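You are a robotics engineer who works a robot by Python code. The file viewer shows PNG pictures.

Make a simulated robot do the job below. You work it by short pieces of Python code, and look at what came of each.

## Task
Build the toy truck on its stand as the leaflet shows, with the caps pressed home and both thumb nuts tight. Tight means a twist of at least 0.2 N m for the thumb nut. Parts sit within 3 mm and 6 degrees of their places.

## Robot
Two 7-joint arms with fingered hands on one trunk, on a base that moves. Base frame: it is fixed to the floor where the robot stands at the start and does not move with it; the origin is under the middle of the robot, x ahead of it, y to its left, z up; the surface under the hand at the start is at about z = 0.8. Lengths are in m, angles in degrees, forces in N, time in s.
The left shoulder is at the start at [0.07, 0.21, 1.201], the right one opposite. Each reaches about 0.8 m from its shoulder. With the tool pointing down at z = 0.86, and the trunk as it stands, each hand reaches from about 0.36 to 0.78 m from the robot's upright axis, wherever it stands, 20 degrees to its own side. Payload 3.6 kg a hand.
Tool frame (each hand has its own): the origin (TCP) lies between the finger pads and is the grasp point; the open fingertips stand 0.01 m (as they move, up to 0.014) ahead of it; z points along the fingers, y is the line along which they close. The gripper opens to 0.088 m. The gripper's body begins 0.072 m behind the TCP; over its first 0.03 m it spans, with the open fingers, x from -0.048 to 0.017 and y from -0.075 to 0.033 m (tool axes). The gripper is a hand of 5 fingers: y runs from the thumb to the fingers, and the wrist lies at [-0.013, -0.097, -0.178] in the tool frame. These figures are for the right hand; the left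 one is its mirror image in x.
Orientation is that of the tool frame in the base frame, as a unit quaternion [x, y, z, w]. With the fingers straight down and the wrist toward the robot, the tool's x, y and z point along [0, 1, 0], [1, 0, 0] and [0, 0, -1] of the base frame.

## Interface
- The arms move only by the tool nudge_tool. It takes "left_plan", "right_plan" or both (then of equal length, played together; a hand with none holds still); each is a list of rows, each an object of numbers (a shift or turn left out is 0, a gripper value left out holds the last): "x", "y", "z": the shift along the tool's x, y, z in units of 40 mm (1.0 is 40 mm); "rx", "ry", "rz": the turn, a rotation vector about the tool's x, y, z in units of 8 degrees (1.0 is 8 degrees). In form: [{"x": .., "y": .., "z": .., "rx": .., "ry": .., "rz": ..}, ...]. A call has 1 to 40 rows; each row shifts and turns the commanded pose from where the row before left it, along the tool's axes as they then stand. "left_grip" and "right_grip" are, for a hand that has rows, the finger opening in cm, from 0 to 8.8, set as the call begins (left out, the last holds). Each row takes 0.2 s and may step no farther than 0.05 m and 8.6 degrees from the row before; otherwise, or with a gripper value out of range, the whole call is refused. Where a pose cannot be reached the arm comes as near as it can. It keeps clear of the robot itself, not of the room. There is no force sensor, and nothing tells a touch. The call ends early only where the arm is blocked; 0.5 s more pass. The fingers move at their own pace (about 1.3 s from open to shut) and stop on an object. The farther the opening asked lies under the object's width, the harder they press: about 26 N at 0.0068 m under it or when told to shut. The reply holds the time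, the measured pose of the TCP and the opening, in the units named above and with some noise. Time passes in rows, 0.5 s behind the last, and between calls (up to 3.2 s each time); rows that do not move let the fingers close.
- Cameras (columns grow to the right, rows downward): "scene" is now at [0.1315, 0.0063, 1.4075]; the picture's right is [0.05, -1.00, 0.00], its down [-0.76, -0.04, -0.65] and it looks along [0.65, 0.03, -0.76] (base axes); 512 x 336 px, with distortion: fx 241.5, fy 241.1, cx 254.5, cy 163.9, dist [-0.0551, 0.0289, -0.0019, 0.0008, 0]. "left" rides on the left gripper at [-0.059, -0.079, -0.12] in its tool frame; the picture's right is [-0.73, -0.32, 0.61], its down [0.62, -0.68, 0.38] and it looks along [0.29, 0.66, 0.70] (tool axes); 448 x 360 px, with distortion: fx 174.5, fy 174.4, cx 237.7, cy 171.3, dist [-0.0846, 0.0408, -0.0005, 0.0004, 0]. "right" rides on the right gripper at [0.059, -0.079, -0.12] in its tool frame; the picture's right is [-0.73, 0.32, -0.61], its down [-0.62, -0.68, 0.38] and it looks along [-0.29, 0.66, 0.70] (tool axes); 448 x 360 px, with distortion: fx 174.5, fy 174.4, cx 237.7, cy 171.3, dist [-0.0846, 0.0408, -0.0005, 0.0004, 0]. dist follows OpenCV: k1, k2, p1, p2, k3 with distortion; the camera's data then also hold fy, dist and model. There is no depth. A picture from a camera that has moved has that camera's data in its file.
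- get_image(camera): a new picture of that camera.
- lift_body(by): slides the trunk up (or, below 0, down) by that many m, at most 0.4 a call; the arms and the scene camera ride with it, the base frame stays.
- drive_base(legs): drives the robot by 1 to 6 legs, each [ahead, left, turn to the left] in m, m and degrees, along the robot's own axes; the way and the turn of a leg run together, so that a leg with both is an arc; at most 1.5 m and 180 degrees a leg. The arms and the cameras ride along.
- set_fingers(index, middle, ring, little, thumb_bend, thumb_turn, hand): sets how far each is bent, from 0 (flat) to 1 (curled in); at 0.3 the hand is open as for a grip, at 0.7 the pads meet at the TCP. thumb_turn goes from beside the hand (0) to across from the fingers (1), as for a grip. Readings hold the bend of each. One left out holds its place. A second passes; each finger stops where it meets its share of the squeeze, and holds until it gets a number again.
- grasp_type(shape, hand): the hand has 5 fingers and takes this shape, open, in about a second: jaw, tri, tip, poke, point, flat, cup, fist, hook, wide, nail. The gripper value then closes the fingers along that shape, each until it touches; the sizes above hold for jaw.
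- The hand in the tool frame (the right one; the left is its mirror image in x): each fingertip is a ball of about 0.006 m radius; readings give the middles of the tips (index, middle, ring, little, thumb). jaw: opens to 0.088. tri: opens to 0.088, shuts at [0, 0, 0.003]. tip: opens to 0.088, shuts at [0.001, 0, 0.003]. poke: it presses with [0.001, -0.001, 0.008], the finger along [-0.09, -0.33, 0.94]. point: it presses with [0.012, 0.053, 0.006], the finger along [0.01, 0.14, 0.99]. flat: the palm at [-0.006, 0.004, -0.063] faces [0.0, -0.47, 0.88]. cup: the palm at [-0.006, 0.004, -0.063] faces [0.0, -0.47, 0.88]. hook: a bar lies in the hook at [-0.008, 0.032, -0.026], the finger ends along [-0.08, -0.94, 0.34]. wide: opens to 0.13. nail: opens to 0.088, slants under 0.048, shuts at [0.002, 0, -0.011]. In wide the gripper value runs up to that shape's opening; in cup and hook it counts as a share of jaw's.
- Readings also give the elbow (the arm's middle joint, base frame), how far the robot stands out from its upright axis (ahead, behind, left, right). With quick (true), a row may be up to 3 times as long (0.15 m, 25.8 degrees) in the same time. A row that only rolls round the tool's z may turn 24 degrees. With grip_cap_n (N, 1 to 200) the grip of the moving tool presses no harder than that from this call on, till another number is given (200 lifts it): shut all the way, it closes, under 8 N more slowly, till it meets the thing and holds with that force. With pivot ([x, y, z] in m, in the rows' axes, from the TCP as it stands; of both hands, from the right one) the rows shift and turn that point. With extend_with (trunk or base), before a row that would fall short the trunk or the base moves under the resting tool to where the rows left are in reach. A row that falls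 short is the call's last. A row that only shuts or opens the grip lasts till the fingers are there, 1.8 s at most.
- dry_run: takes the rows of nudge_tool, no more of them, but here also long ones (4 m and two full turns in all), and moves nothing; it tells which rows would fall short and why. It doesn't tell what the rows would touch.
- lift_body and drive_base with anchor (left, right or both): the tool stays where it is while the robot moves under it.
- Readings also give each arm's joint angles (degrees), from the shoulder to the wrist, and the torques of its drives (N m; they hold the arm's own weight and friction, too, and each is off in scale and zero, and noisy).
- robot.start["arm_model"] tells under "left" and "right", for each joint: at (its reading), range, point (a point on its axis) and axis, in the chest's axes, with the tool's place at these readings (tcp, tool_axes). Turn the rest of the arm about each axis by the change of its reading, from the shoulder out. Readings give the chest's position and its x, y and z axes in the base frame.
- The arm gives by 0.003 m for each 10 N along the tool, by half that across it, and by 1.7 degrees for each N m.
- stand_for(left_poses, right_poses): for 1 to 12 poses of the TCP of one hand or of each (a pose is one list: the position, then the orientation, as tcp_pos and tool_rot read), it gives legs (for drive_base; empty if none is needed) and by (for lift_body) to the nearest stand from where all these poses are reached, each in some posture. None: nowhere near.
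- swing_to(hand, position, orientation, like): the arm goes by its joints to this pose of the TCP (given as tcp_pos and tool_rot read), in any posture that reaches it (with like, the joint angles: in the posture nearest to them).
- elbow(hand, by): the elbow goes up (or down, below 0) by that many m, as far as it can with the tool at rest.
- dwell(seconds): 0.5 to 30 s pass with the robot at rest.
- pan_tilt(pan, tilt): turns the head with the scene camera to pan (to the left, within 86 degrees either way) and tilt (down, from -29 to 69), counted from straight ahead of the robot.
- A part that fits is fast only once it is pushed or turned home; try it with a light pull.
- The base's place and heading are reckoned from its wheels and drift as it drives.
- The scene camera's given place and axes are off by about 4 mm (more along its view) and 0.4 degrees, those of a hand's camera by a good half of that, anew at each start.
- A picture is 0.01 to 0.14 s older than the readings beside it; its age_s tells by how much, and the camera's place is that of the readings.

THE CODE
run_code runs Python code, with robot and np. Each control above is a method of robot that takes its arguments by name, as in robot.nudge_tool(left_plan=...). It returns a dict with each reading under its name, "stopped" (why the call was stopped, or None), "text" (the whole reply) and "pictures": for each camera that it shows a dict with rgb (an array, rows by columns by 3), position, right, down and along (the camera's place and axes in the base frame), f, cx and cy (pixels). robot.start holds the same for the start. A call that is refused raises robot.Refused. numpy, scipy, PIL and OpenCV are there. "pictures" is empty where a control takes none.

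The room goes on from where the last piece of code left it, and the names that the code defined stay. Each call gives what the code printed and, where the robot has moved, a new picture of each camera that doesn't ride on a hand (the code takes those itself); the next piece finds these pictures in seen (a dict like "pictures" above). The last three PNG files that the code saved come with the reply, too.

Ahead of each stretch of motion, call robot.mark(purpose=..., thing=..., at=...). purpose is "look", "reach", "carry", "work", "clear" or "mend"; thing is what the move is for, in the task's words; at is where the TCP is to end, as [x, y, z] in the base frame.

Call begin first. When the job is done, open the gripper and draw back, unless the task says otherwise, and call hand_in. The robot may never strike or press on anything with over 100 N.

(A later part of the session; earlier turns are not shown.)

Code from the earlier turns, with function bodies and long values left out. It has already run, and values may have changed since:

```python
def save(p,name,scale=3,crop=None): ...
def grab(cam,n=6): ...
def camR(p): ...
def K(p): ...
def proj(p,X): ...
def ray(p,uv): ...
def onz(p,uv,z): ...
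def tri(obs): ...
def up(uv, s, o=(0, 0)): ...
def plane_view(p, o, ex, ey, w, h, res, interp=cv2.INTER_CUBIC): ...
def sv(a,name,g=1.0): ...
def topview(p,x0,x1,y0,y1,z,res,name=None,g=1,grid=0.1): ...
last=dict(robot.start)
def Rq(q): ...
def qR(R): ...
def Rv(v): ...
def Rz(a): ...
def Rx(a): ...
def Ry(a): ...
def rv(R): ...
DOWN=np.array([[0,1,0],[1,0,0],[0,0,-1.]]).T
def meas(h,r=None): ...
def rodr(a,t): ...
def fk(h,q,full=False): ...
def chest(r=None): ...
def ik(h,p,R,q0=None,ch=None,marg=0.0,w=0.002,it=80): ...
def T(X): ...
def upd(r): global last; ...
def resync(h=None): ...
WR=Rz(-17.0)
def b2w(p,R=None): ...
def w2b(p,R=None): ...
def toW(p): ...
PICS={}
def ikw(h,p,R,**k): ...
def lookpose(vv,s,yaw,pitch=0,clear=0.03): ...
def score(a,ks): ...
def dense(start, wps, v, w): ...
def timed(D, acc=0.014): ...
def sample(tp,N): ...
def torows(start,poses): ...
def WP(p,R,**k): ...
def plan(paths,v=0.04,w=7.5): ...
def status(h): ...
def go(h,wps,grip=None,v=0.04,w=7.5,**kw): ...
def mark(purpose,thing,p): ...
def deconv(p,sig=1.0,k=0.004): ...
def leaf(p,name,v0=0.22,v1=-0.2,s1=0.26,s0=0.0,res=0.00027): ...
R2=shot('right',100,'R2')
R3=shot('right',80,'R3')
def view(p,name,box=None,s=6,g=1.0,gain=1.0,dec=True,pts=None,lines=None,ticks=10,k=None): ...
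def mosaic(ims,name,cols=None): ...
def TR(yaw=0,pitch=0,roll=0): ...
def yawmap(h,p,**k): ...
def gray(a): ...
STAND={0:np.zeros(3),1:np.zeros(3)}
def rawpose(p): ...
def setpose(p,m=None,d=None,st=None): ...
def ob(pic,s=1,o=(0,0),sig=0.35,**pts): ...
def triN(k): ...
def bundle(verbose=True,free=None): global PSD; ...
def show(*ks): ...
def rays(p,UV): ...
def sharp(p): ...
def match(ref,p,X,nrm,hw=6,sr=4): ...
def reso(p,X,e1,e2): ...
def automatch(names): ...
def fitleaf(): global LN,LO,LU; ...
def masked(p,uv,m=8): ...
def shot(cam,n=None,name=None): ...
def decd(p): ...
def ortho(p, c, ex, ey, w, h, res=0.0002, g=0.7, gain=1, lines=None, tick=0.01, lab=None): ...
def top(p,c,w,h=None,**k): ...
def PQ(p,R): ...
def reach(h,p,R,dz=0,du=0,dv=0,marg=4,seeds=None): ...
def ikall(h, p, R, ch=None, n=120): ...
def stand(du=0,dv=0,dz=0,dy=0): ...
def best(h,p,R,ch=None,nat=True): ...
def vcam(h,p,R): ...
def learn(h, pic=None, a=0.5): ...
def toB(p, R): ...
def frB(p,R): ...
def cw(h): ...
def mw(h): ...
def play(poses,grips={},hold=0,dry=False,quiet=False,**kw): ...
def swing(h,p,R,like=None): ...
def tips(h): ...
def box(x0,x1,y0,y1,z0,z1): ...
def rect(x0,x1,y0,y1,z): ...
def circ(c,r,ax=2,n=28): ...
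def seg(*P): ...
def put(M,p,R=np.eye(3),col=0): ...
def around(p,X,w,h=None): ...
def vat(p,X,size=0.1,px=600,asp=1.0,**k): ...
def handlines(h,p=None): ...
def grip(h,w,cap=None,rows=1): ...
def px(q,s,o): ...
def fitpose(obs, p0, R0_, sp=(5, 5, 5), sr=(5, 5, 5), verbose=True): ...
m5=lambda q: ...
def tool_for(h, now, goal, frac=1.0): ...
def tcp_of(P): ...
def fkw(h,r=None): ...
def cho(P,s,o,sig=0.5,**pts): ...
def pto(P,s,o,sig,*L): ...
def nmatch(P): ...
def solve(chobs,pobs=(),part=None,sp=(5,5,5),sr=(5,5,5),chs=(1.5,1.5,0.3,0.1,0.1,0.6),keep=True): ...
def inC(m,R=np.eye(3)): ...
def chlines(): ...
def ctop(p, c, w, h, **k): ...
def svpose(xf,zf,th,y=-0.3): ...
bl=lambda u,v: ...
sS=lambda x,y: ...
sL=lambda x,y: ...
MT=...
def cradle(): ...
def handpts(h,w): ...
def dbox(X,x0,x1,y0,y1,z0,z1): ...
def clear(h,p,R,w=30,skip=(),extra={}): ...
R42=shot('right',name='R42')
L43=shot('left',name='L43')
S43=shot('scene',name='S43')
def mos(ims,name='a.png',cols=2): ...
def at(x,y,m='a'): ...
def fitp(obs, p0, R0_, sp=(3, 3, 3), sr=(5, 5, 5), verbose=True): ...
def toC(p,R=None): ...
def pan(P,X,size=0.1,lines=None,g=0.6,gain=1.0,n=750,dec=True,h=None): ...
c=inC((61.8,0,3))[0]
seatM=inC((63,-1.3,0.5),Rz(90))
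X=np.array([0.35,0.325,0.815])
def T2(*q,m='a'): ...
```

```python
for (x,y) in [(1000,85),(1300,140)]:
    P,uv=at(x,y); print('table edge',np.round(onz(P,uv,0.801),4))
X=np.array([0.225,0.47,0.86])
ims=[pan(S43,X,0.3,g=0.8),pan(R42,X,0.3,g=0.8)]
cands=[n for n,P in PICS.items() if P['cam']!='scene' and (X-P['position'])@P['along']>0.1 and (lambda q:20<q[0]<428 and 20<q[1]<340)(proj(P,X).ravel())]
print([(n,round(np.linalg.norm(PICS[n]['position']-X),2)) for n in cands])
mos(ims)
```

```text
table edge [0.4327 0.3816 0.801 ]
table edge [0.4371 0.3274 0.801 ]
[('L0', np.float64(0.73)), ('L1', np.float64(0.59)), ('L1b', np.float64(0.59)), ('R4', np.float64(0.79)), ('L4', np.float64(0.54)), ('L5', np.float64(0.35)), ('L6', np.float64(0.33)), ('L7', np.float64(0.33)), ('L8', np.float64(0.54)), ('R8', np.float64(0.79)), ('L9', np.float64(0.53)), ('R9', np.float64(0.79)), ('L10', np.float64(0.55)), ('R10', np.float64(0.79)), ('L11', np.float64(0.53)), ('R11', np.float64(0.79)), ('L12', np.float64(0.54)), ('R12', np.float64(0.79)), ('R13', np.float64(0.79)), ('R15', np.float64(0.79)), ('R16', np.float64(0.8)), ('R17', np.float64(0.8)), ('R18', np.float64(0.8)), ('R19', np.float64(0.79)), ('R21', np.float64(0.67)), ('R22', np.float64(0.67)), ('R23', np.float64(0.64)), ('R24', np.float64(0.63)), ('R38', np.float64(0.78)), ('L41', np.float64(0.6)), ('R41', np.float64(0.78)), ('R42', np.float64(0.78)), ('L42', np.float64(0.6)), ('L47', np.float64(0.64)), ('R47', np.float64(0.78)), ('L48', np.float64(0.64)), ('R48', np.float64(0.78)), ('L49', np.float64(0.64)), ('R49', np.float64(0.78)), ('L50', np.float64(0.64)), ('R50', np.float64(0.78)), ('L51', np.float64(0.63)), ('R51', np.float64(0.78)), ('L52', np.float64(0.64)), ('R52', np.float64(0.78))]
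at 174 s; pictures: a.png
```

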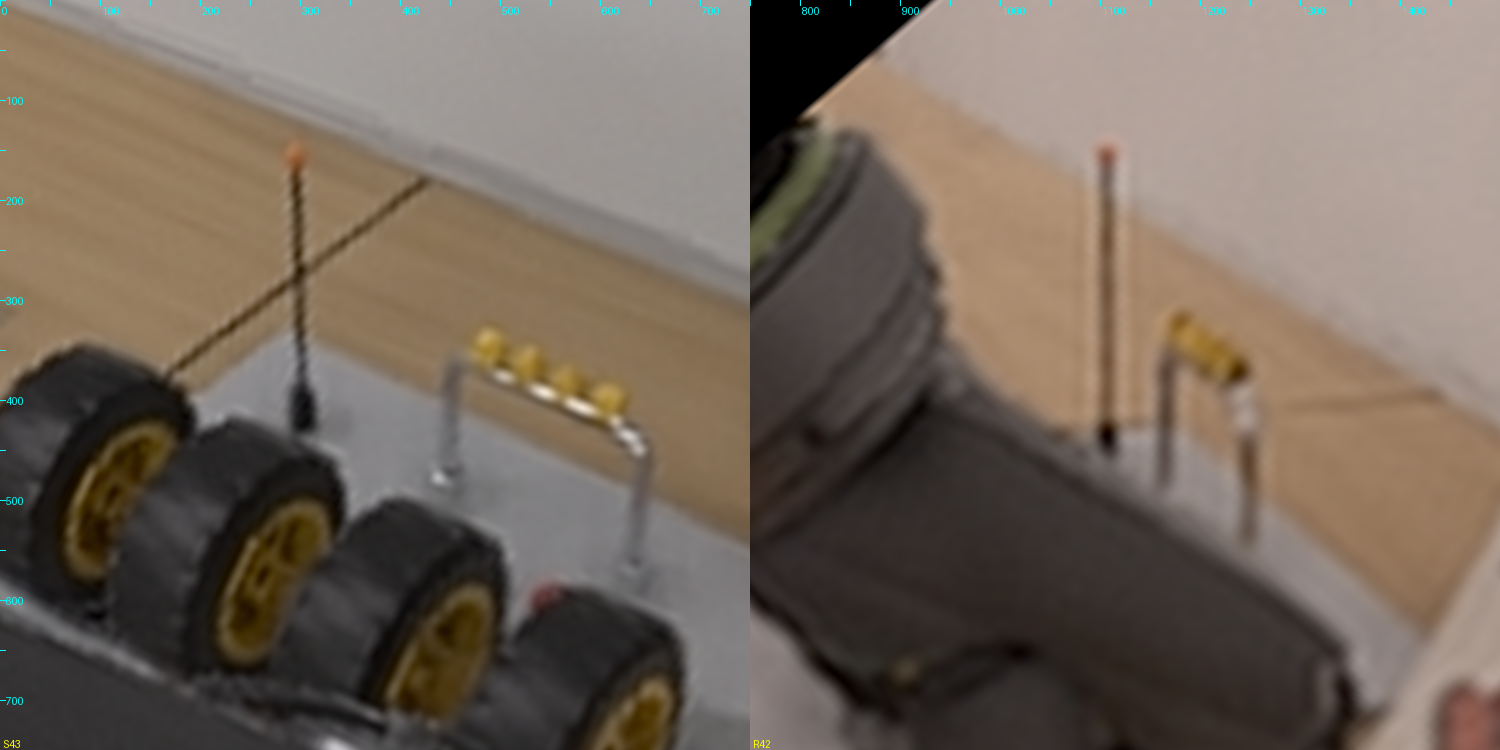

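```python
for nm,q in dict(anttop=[(295,157),(1107,153)],antfoot=[(303,427),(1107,450)],lampL=[(488,347),(1180,325)],lampR=[(610,400),(1235,372)],footL=[(445,480),(1165,490)],footR=[(633,580),(1246,542)]).items():
    print(nm,T2(*q))
print(np.round(onz(*at(545,598),0.818),4))
```

```text
anttop (array([0.2318, 0.514 , 0.9424]), [array([-0. ,  0.1]), array([ 0.1, -0. ])])
antfoot (array([0.228 , 0.5089, 0.8144]), [array([ 0. , -0.6]), array([-0.5,  0. ])])
lampL (array([0.2309, 0.4208, 0.8925]), [array([-0. ,  0.1]), array([ 0.1, -0. ])])
lampR (array([0.2333, 0.3678, 0.8892]), [array([-0. ,  0.5]), array([ 0.5, -0. ])])
footL (array([0.2295, 0.437 , 0.8205]), [array([ 0. , -0.5]), array([-0.4,  0. ])])
footR (array([0.2222, 0.3418, 0.8303]), [array([ 0.1, -1.9]), array([-1.9,  0.1])])
[0.1963 0.3675 0.818 ]
at 174 s; pictures: none, as the robot has not moved
```

```python
p,R=cw('left')
goal=np.array([0.10,0.41,0.985])
path=[WP(p+[-0.002,-0.002,0.012],R,v=0.012),WP(p+[-0.012,0.005,0.05],Ry(-3)@Rx(15)@DOWN),WP(np.array([0.07,0.2,0.98]),TR(-12)),WP(goal,TR(-21))]
r=go('left',path,dry=True)
mark('reach','clamp',np.array([0.349,0.3235,0.824]))
r=go('left',path,grip=2.6)
R53=shot('right',name='R53'); S53=shot('scene',name='S53'); L53=shot('left',name='L53')
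automatch(['R53','L53','S53']); bundle(False)
LL=put(MT,*seatM)+cradle()
mos([pan(R53,c,0.09,LL),pan(S53,c,0.09,LL),pan(R53,c,0.09),pan(S53,c,0.09)])
view(L53,'b.png',s=3,dec=False)
```

```text
15 rows: every row is in reach
left tcp [0.101  0.4111 0.9863] err mm [1.  1.1 1.3] deg [ 0.1 -0.1  0.1] w 0.025 q [106.3, 68.5, -119.6, 92.8, 93.5, -38.3, 2.7]
at 178 s; pictures: scene, a.png, b.png
```

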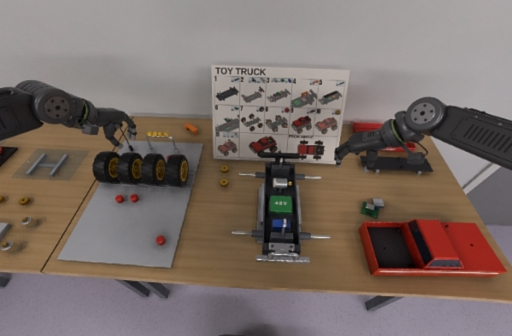

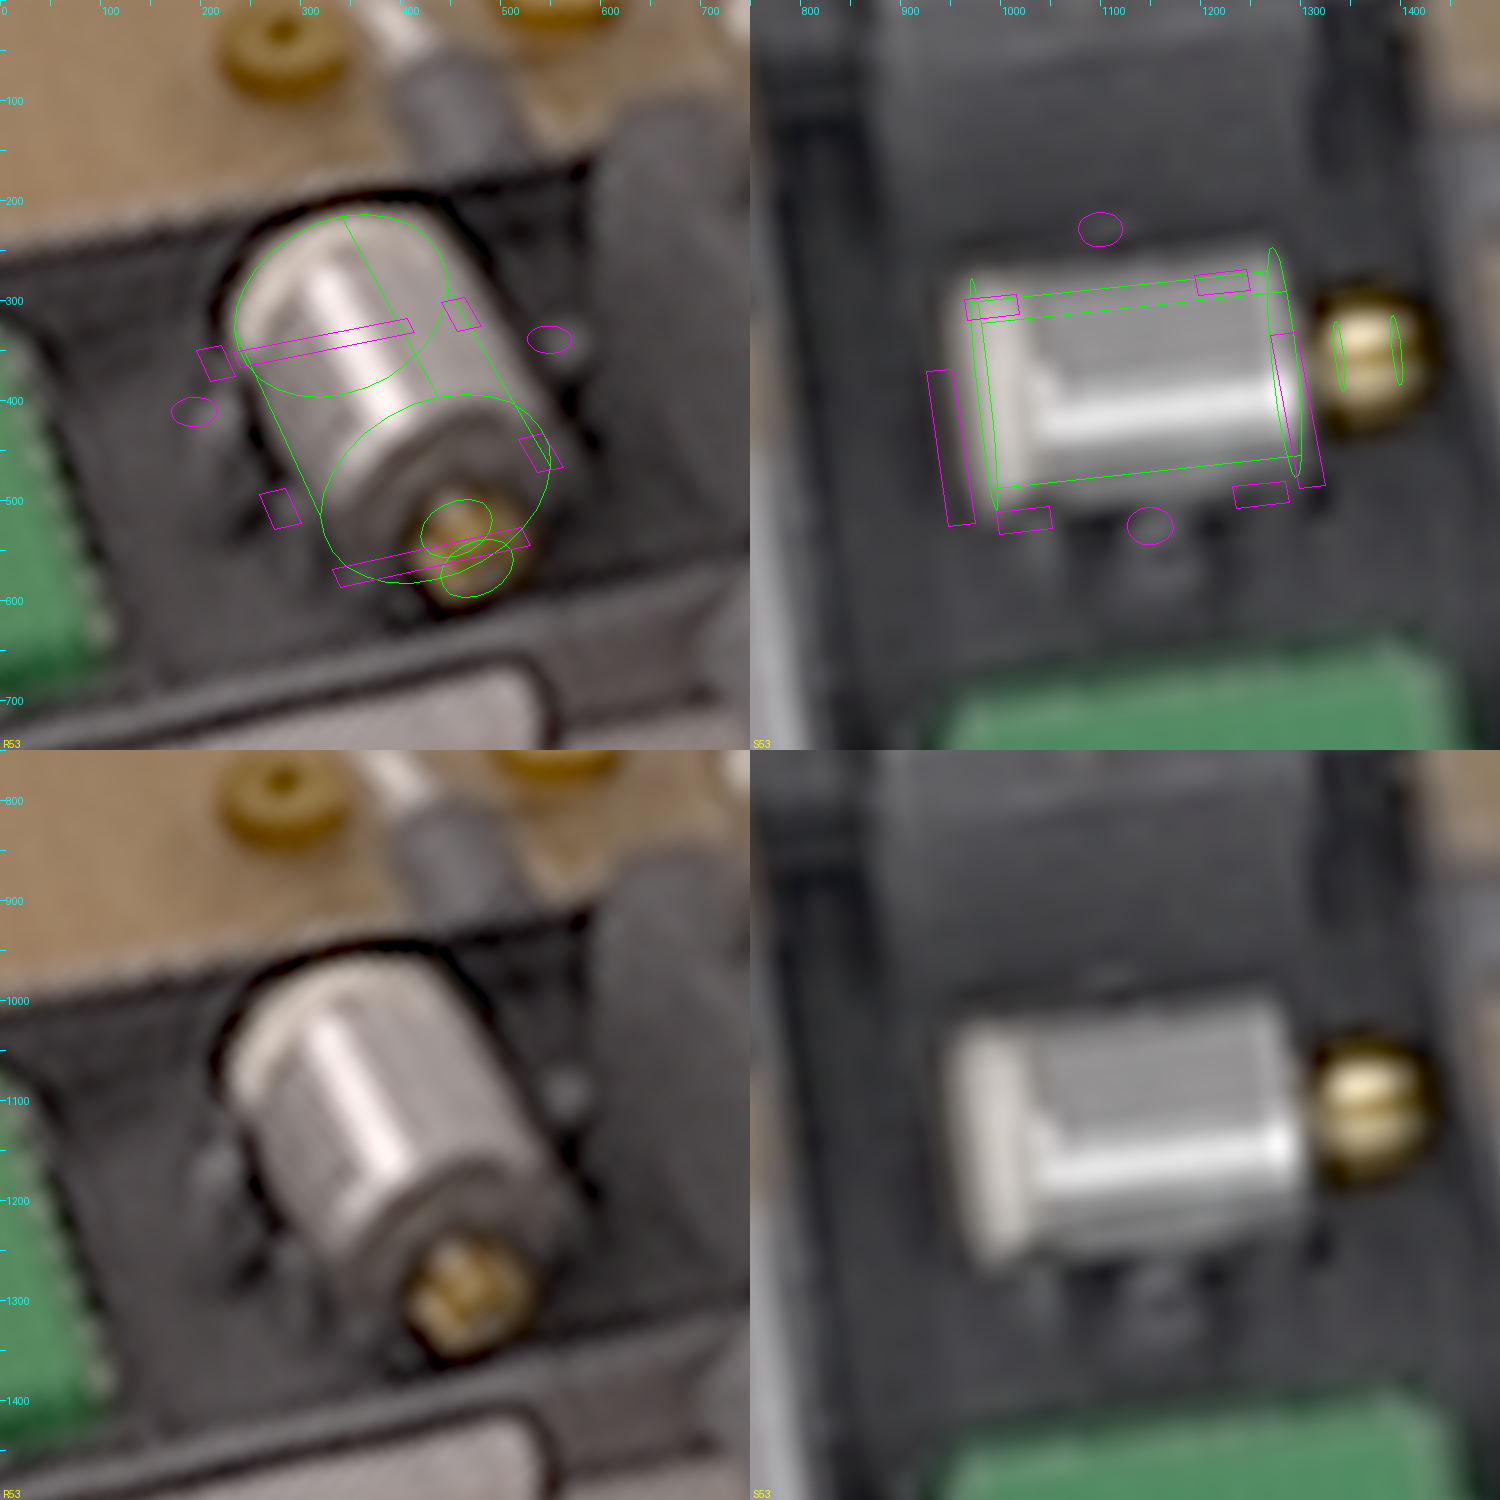

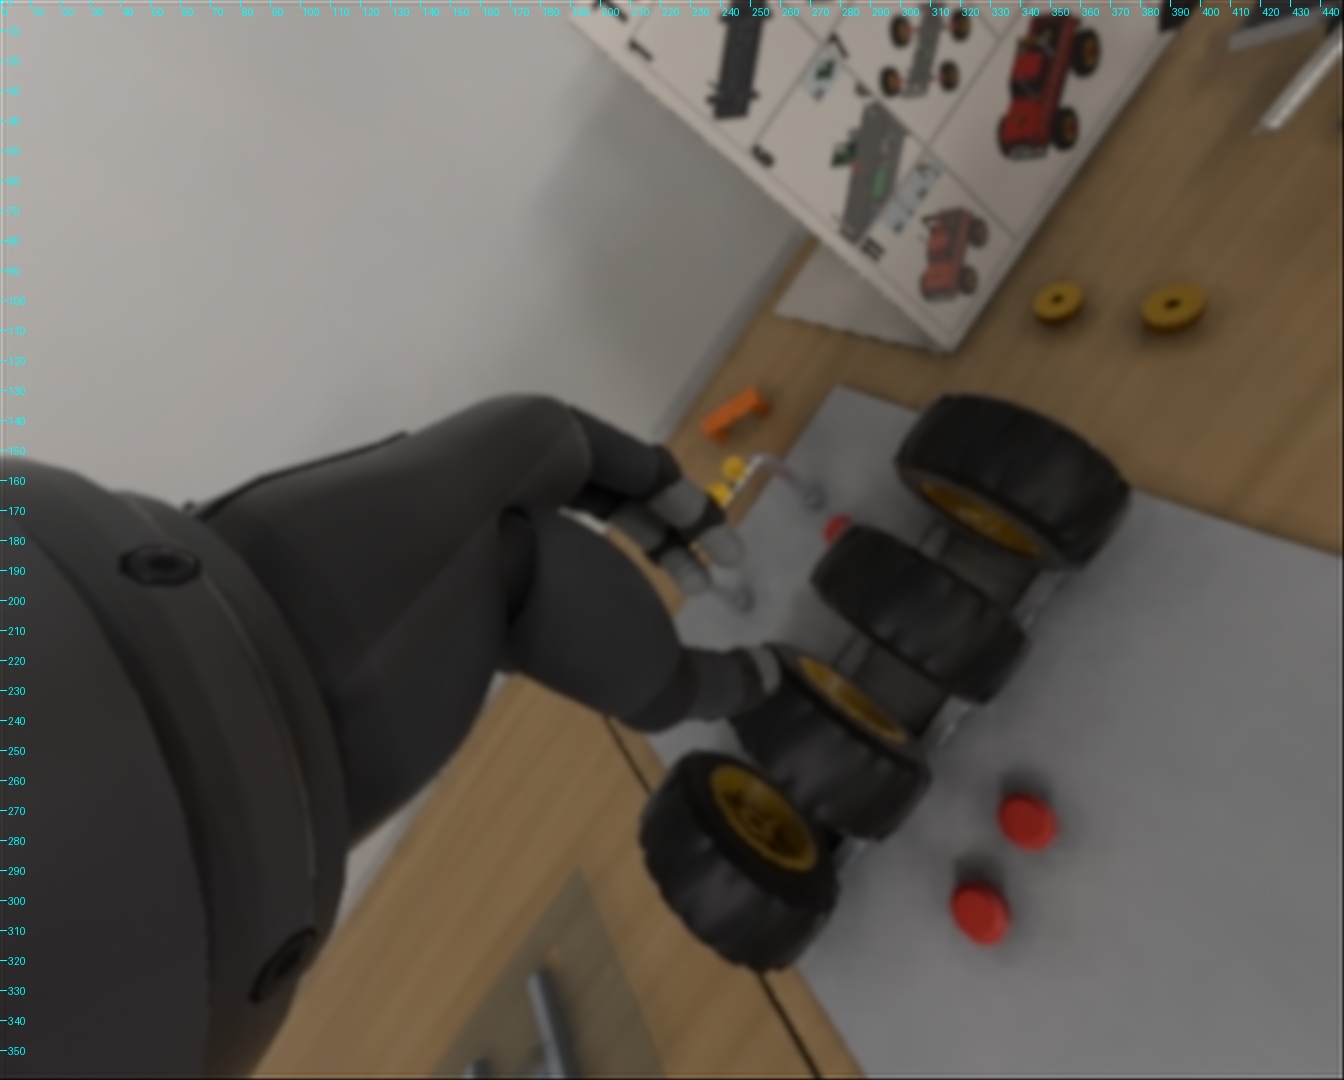

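```python
pegF=T2((212,418),(1158,528)); pegR=T2((567,342),(1110,226))
print(toC(pegF[0]),pegF[1],toC(pegR[0]),pegR[1])
print(STAND)
mark('reach','clamp',np.array([0.349,0.3235,0.824]))
r=robot.drive_base(legs=[[0.11,0.014,-11.5]],anchor='right'); upd(r); print(r['stopped'],r['robot x, y, heading'])
resync(); CUR=3; STAND[3]=np.zeros(3)
S54=shot('scene',name='S54'); R54=shot('right',name='R54'); L54=shot('left',name='L54')
automatch(['S54','R54','L54']); bundle(False)
automatch(['S54','R54','L54']); bundle(False)
print(STAND); print(cw('left')[0],mw('left')[0],tcp_of(L54)[0]); print(cw('right')[0],mw('right')[0],tcp_of(R54)[0])
view(L54,'b.png',s=3,dec=False); view(S54,'a.png',s=3,dec=False,lines=chlines())
```

```text
[40.7681 -0.8632  1.6839] [array([-0.4,  0. ]), array([-0.1, -0.2])] [85.6004 -1.1631  2.6345] [array([-0.3,  0. ]), array([-0. , -0.2])]
{0: array([-0.1176, -2.5561, -0.3696]), 1: array([0., 0., 0.]), 2: array([-0.291 ,  0.0141,  0.0049])}
None [0.2355, 0.3023, -29.5]
{0: array([-0.0991, -2.5499, -0.3676]), 1: array([0., 0., 0.]), 2: array([-0.2986, -0.003 ,  0.0085]), 3: array([-0.8075,  2.7956,  0.3534])}
[0.272  0.2933 0.9858] [0.272  0.2933 0.9858] [0.2725 0.2933 0.9859]
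[ 0.0787 -0.1816  0.9511] [ 0.0787 -0.1816  0.9511] [ 0.0785 -0.1825  0.9507]
at 181 s; pictures: scene, b.png, a.png
```

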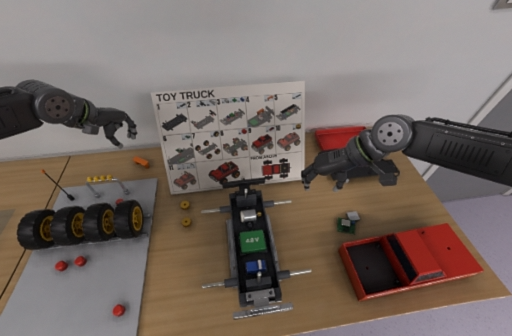

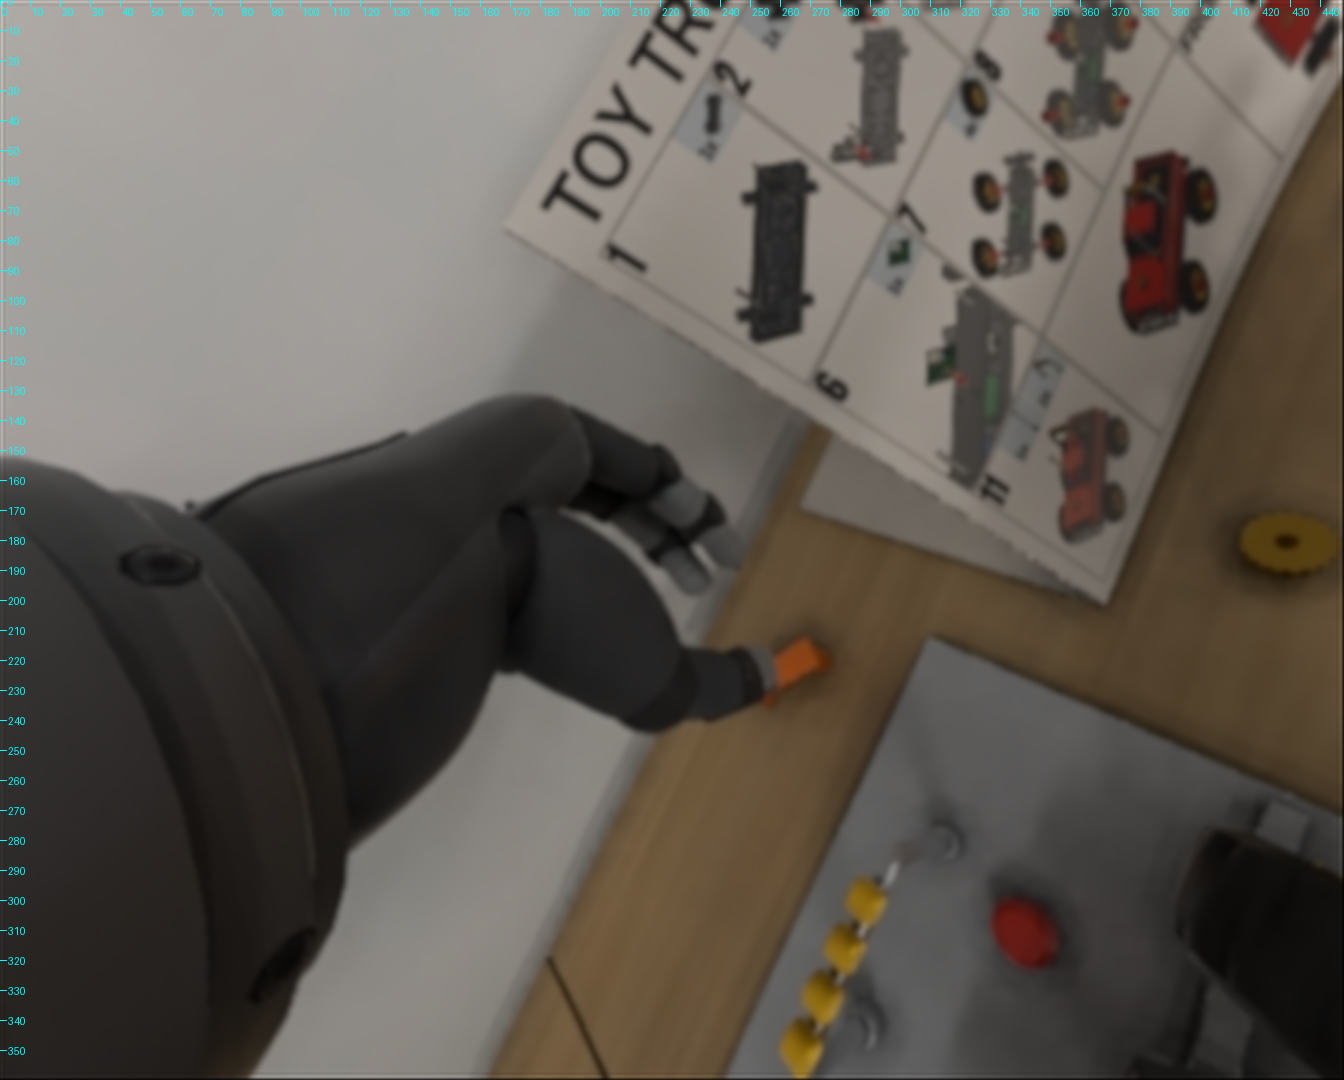

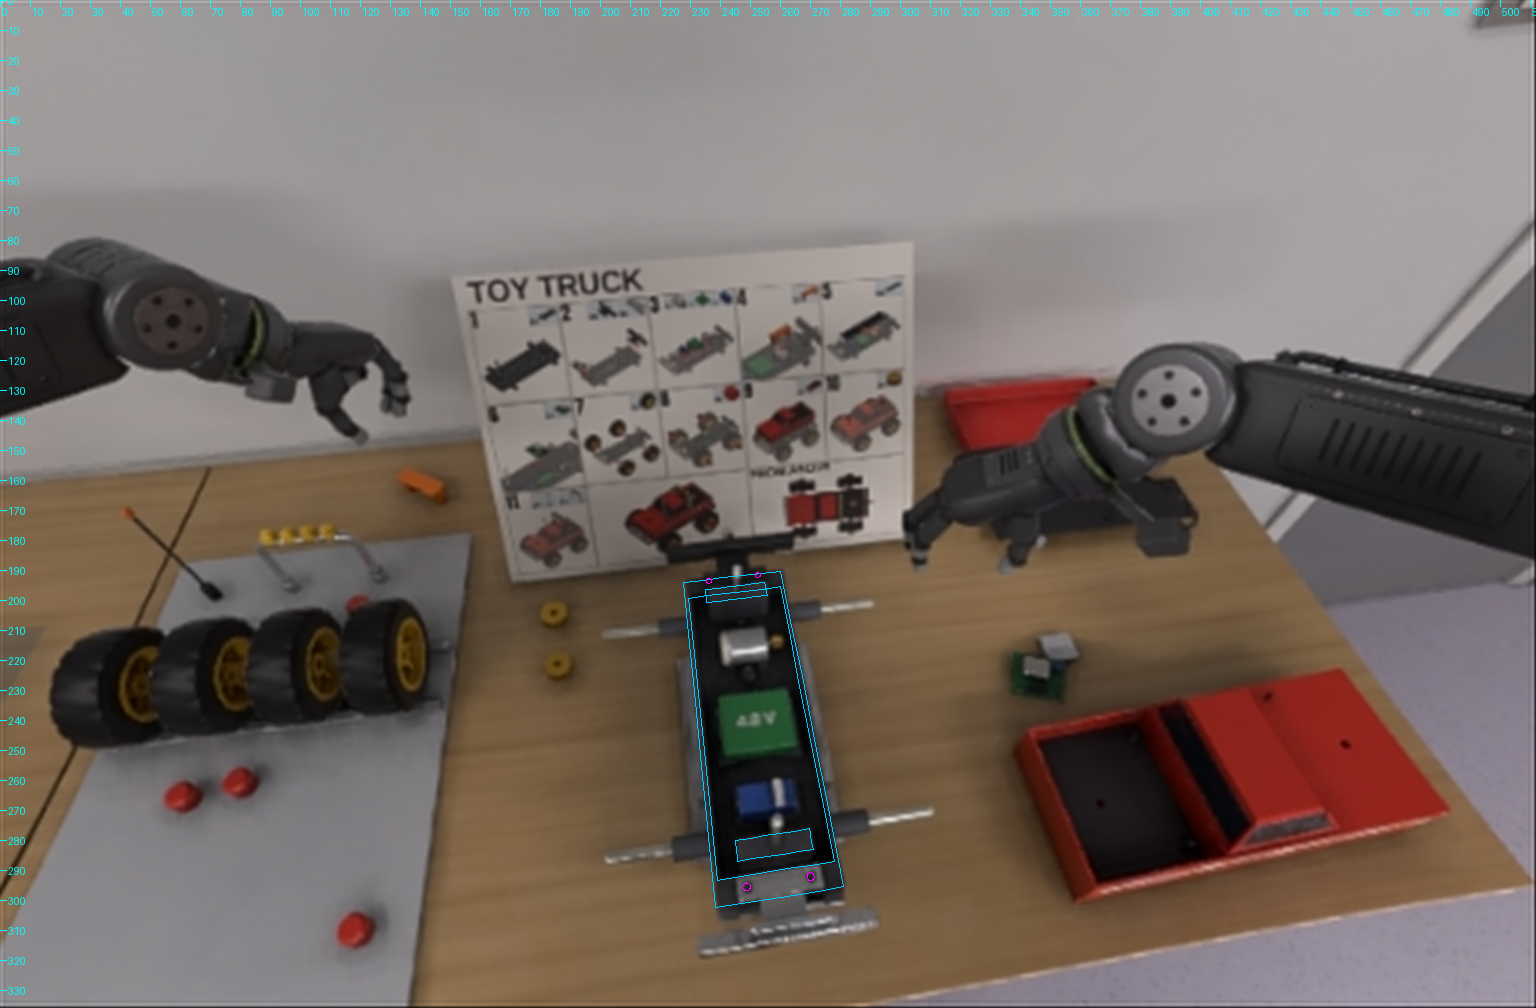

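```python
CL=box(-27.5,27.5,-9.5,9.5,-3,0)+[circ((s*22.4,0,-23.5),5.3) for s in (-1,1)]
print(type(CL),len(CL))
cl0=(np.array([0.349,0.3235,0.824]),Rz(57))
Rk=TR(-33)
hv=cl0[0]+[0,0,0.027]
print(best('left',hv,Rk),best('left',cl0[0],Rk))
path=[WP(np.array([0.335,0.318,0.92]),Rk),WP(hv,Rk,v=0.025)]
r=go('left',path,dry=True)
```

```text
<class 'list'> 8
(29, [50, 45, -45, 49, 80, -50, -34], [-0.01, 0.4, 1.08]) (24, [44, 34, -17, 44, 60, -57, -42], [-0.01, 0.36, 1.04])
7 rows: every row is in reach
at 181 s; pictures: scene
```

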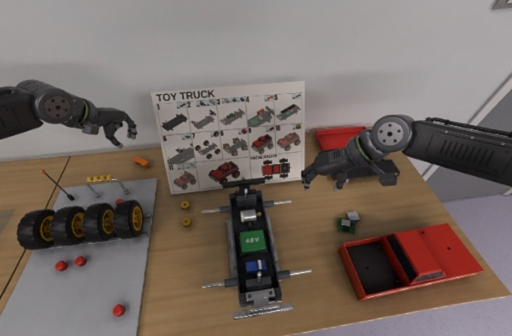

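```python
r=go('left',path,grip=3.6)
L55=shot('left',name='L55'); S55=shot('scene',name='S55')
automatch(['L55','S55']); bundle(False)
LL=put(CL,*cl0)
X=cl0[0]+[0,0,-0.005]
mos([pan(L55,X,0.1,LL,g=0.7),pan(S55,X,0.1,LL,g=0.7),pan(L54,X,0.1,LL,g=0.7),pan(S54,X,0.1,LL,g=0.7)])
print(tcp_of(L55)[0],cw('left')[0]); tips('left')
```

```text
left tcp [0.35   0.3235 0.8501] err mm [ 1.   0.  -0.9] deg [0.  0.  0.1] w 0.0338 q [77.9, 49.9, -107.0, 51.9, 124.0, -31.4, -36.8]
Traceback (most recent call last):
  File "code116", line 7, in <module>
    mos([pan(L55,X,0.1,LL,g=0.7),pan(S55,X,0.1,LL,g=0.7),pan(L54,X,0.1,LL,g=0.7),pan(S54,X,0.1,LL,g=0.7)])
         ~~~^^^^^^^^^^^^^^^^^^^^
  File "code101", line 21, in pan
    q=to(np.array(L)); dr.line([tuple(x) for x in q],fill=COL[cc%6])
  File "code101", line 18, in to
    Y=np.atleast_2d(Y)-P['position']; t=dist/np.maximum(Y@d,1e-3); Q=Y*t[:,None]+P['position']-X
                                                                     ~^~~~~~~~~~
ValueError: operands could not be broadcast together with shapes (1,29,3) (1,1,29)
at 183 s; pictures: scene
```

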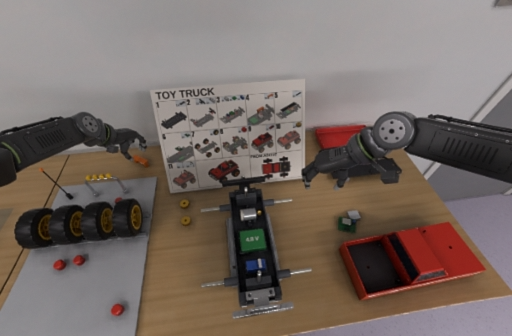

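```python
CL=box(-27.5,27.5,-9.5,9.5,-3,0)+circ((22.4,0,-23.5),5.3)+circ((-22.4,0,-23.5),5.3)
LL=put(CL,*cl0)
X=cl0[0]+[0,0,-0.005]
mos([pan(L55,X,0.1,LL,g=0.7),pan(S55,X,0.1,LL,g=0.7),pan(L54,X,0.1,LL,g=0.7),pan(S54,X,0.1,LL,g=0.7)])
print(tcp_of(L55)[0],cw('left')[0]); tips('left')
```

```text
[0.3496 0.3232 0.8505] [0.349  0.3235 0.851 ]
tri 0.0338 bend [0.54, 0.54, 0.95, 0.96, 0.56, 1.0] tips [[-8.2, 22.5, 3.0], [7.1, 23.5, 2.3], [21.4, -6.3, -47.9], [31.1, -7.2, -52.0], [0.0, -23.2, 2.9]]
at 183 s; pictures: a.png
```

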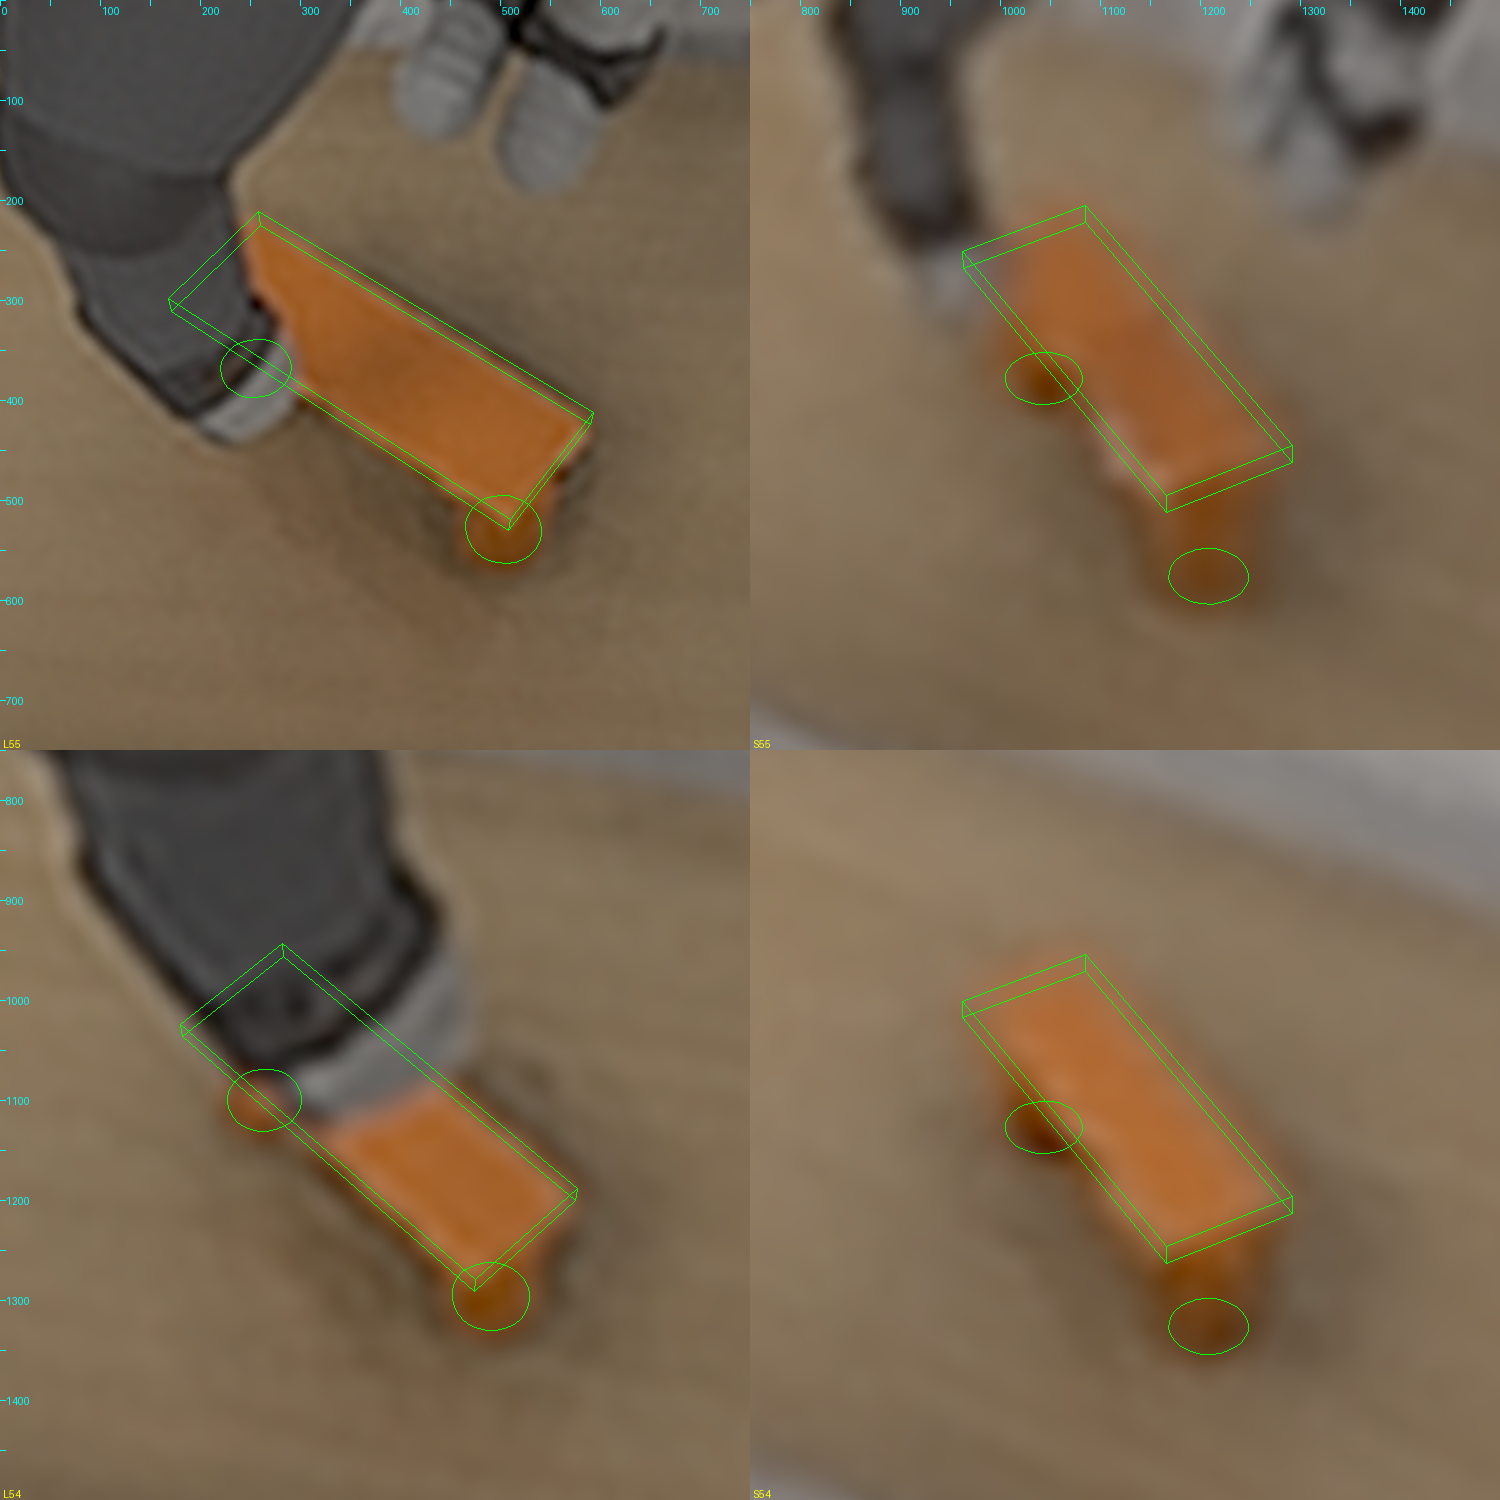

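```python
r=go('left',[WP(np.array([0.3482,0.3235,0.8247]),Rk)],v=0.012)
L56=shot('left',name='L56')
automatch(['L56']); bundle(False)
print(tcp_of(L56)[0]); tips('left')
mos([pan(L56,X,0.09,LL,g=0.7),pan(L56,X,0.09,g=0.7)])
```

```text
left tcp [0.3493 0.3237 0.824 ] err mm [ 1.1  0.2 -0.7] deg [ 0.2 -0.   0.1] w 0.0338 q [72.8, 47.3, -103.2, 46.5, 126.3, -31.1, -41.8]
[0.3496 0.3233 0.8235]
tri 0.0338 bend [0.54, 0.54, 0.95, 0.96, 0.56, 1.0] tips [[-8.2, 22.5, 3.0], [7.1, 23.5, 2.3], [21.4, -6.3, -47.9], [31.1, -7.2, -52.0], [0.0, -23.2, 2.9]]
at 184 s; pictures: scene, a.png
```

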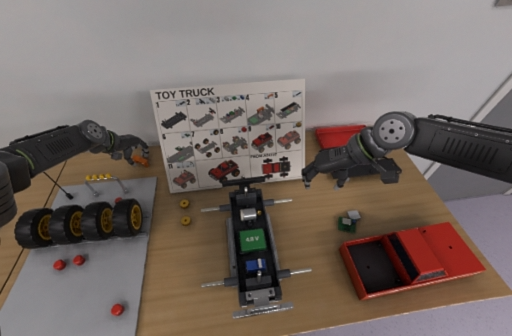

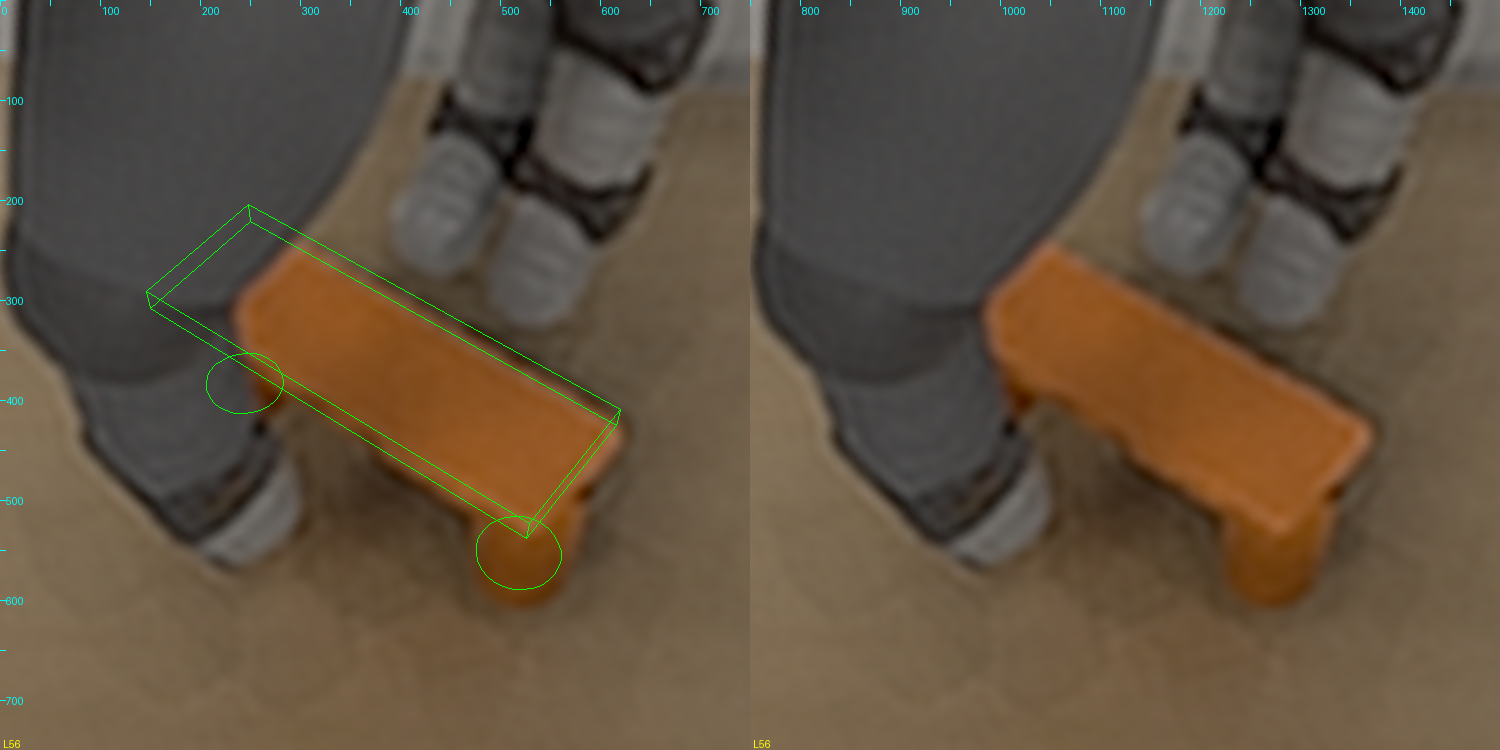

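```python
r=grip('left',0,10)
L57=shot('left',name='L57')
p,R=cw('left')
mark('carry','clamp',inC((63.2,-1,21))[0])
r=go('left',[WP(p+[0,0,0.012],R)],v=0.008)
tips('left')
L58=shot('left',name='L58'); S58=shot('scene',name='S58')
automatch(['L57','L58']); bundle(False)
p7,R7=tcp_of(L57); p8,R8_=tcp_of(L58)
inh=(R7.T@(cl0[0]+[0,0,-0.001]-p7),R7.T@cl0[1]); cl1=(p8+R8_@inh[0],R8_@inh[1])
mos([pan(L57,X,0.09,put(CL,cl0[0]+[0,0,-0.001],cl0[1]),g=0.7),pan(L58,cl1[0]+[0,0,-0.004],0.09,put(CL,*cl1),g=0.7),pan(S58,cl1[0],0.09,put(CL,*cl1),g=0.7)],cols=2)
```

```text
left tcp [0.3495 0.3239 0.8237] err mm [ 1.3  0.4 -1. ] deg [ 0.1 -0.2  0.2] w 0.0149 q [72.8, 47.2, -103.1, 46.4, 126.3, -31.1, -41.8]
tri 0.0149 bend [0.63, 0.63, 0.97, 0.98, 0.63, 1.0] tips [[-6.8, 13.9, 3.6], [6.7, 13.3, 2.9], [20.5, -5.8, -48.8], [29.6, -7.3, -53.9], [-0.5, -11.8, 2.2]]
left tcp [0.3486 0.3236 0.8362] err mm [ 0.4  0.1 -0.5] deg [ 0.1  0.1 -0.3] w 0.0092 q [74.7, 48.6, -103.8, 48.7, 124.8, -31.9, -40.0]
tri 0.0092 bend [0.7, 0.71, 1.0, 1.0, 0.75, 1.0] tips [[-7.1, 7.6, 1.1], [7.5, 4.7, 1.5], [19.9, -4.1, -54.2], [29.8, -5.0, -58.7], [-0.6, -0.8, -1.1]]
at 187 s; pictures: scene, a.png
```

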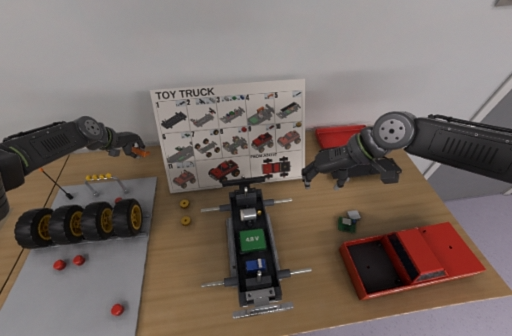

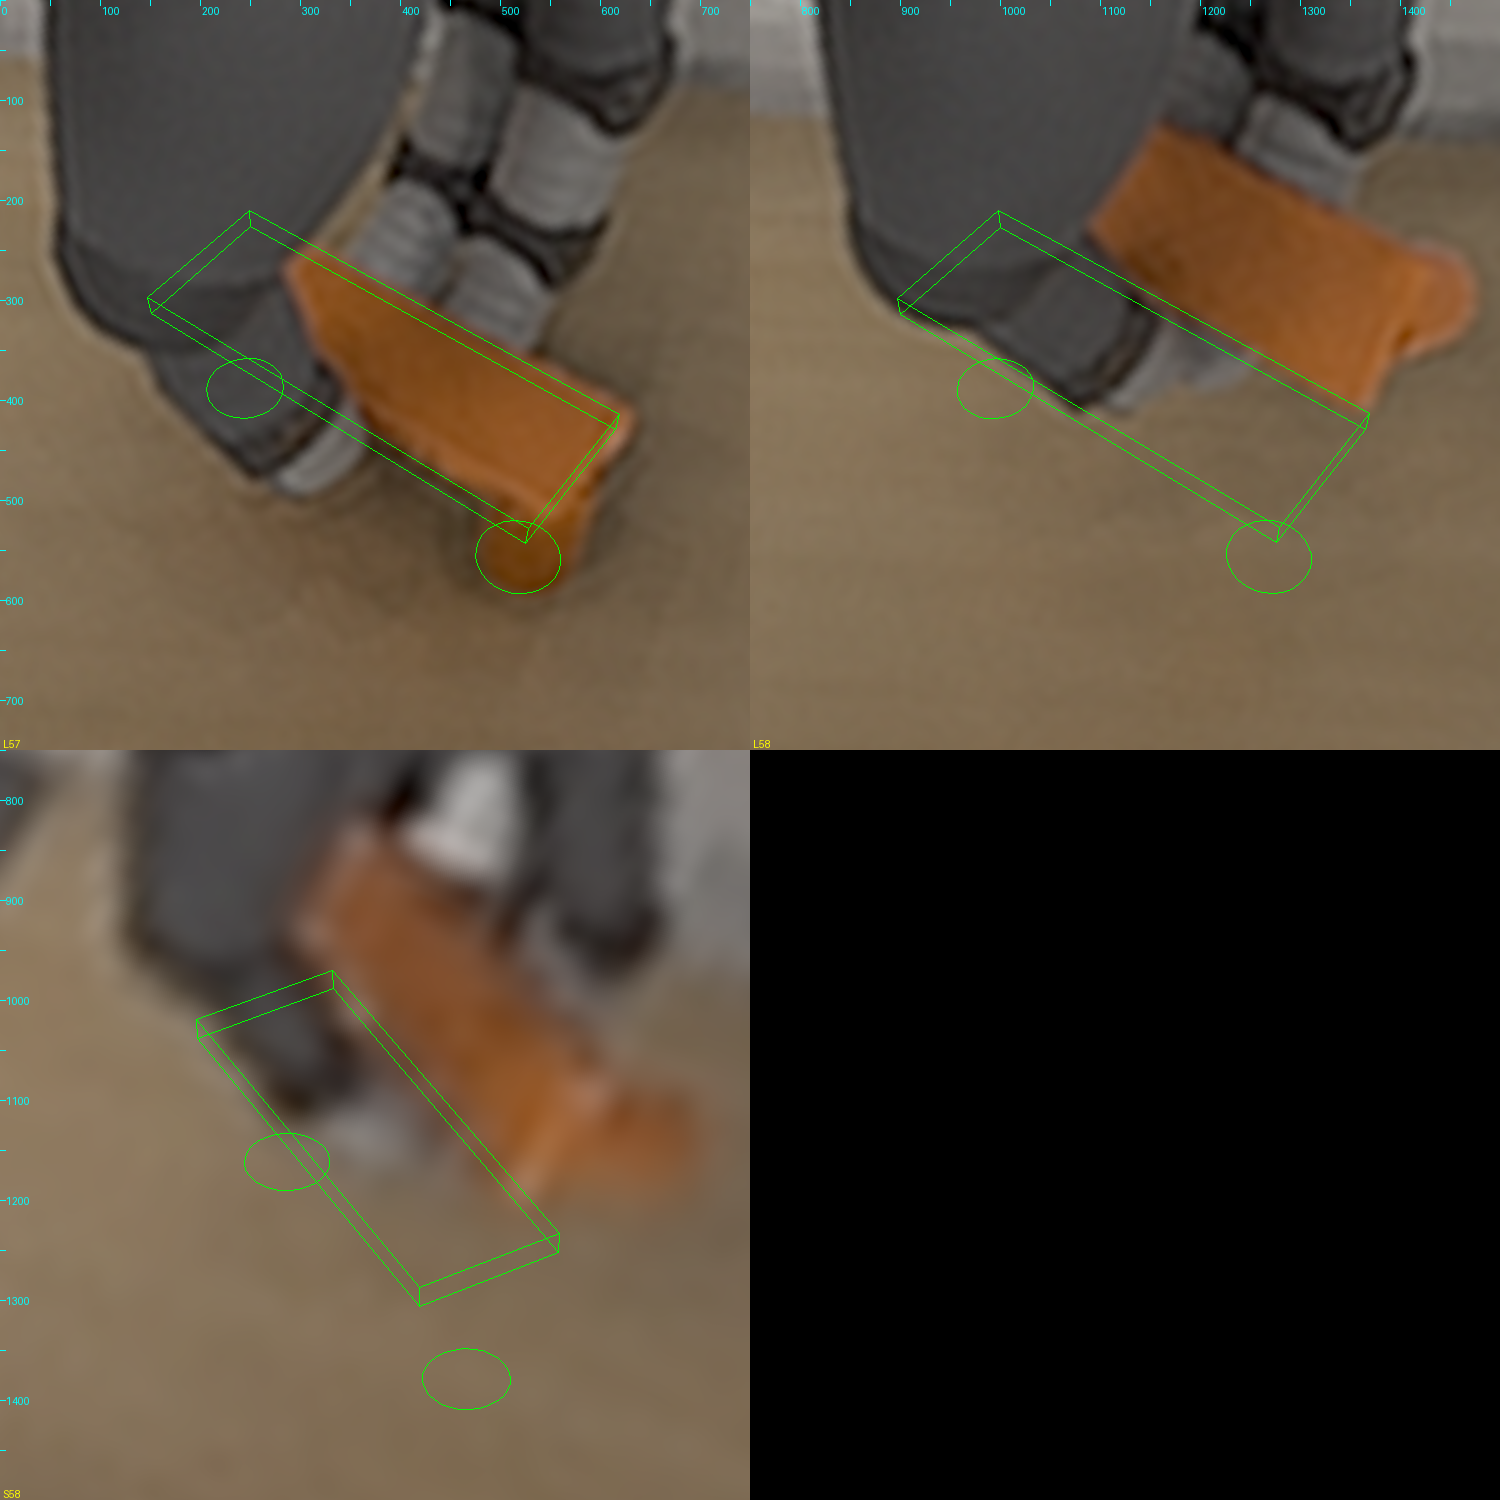

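```python
L59=shot('left',name='L59'); S59=shot('scene',name='S59'); R59=shot('right',name='R59')
automatch(['L59','S59','R59']); bundle(False)
X=cw('left')[0]+[0,0,0.008]
mos([pan(L59,X,0.09,g=0.7),pan(S59,X,0.09,g=0.7),pan(R59,X,0.12,g=0.7),pan(L58,X,0.09,g=0.7)],cols=2)
tips('left')
```

```text
tri 0.0092 bend [0.7, 0.71, 1.0, 1.0, 0.75, 1.0] tips [[-7.1, 7.6, 1.1], [7.5, 4.7, 1.5], [19.9, -4.1, -54.2], [29.8, -5.0, -58.7], [-0.6, -0.8, -1.1]]
at 187 s; pictures: a.png
```

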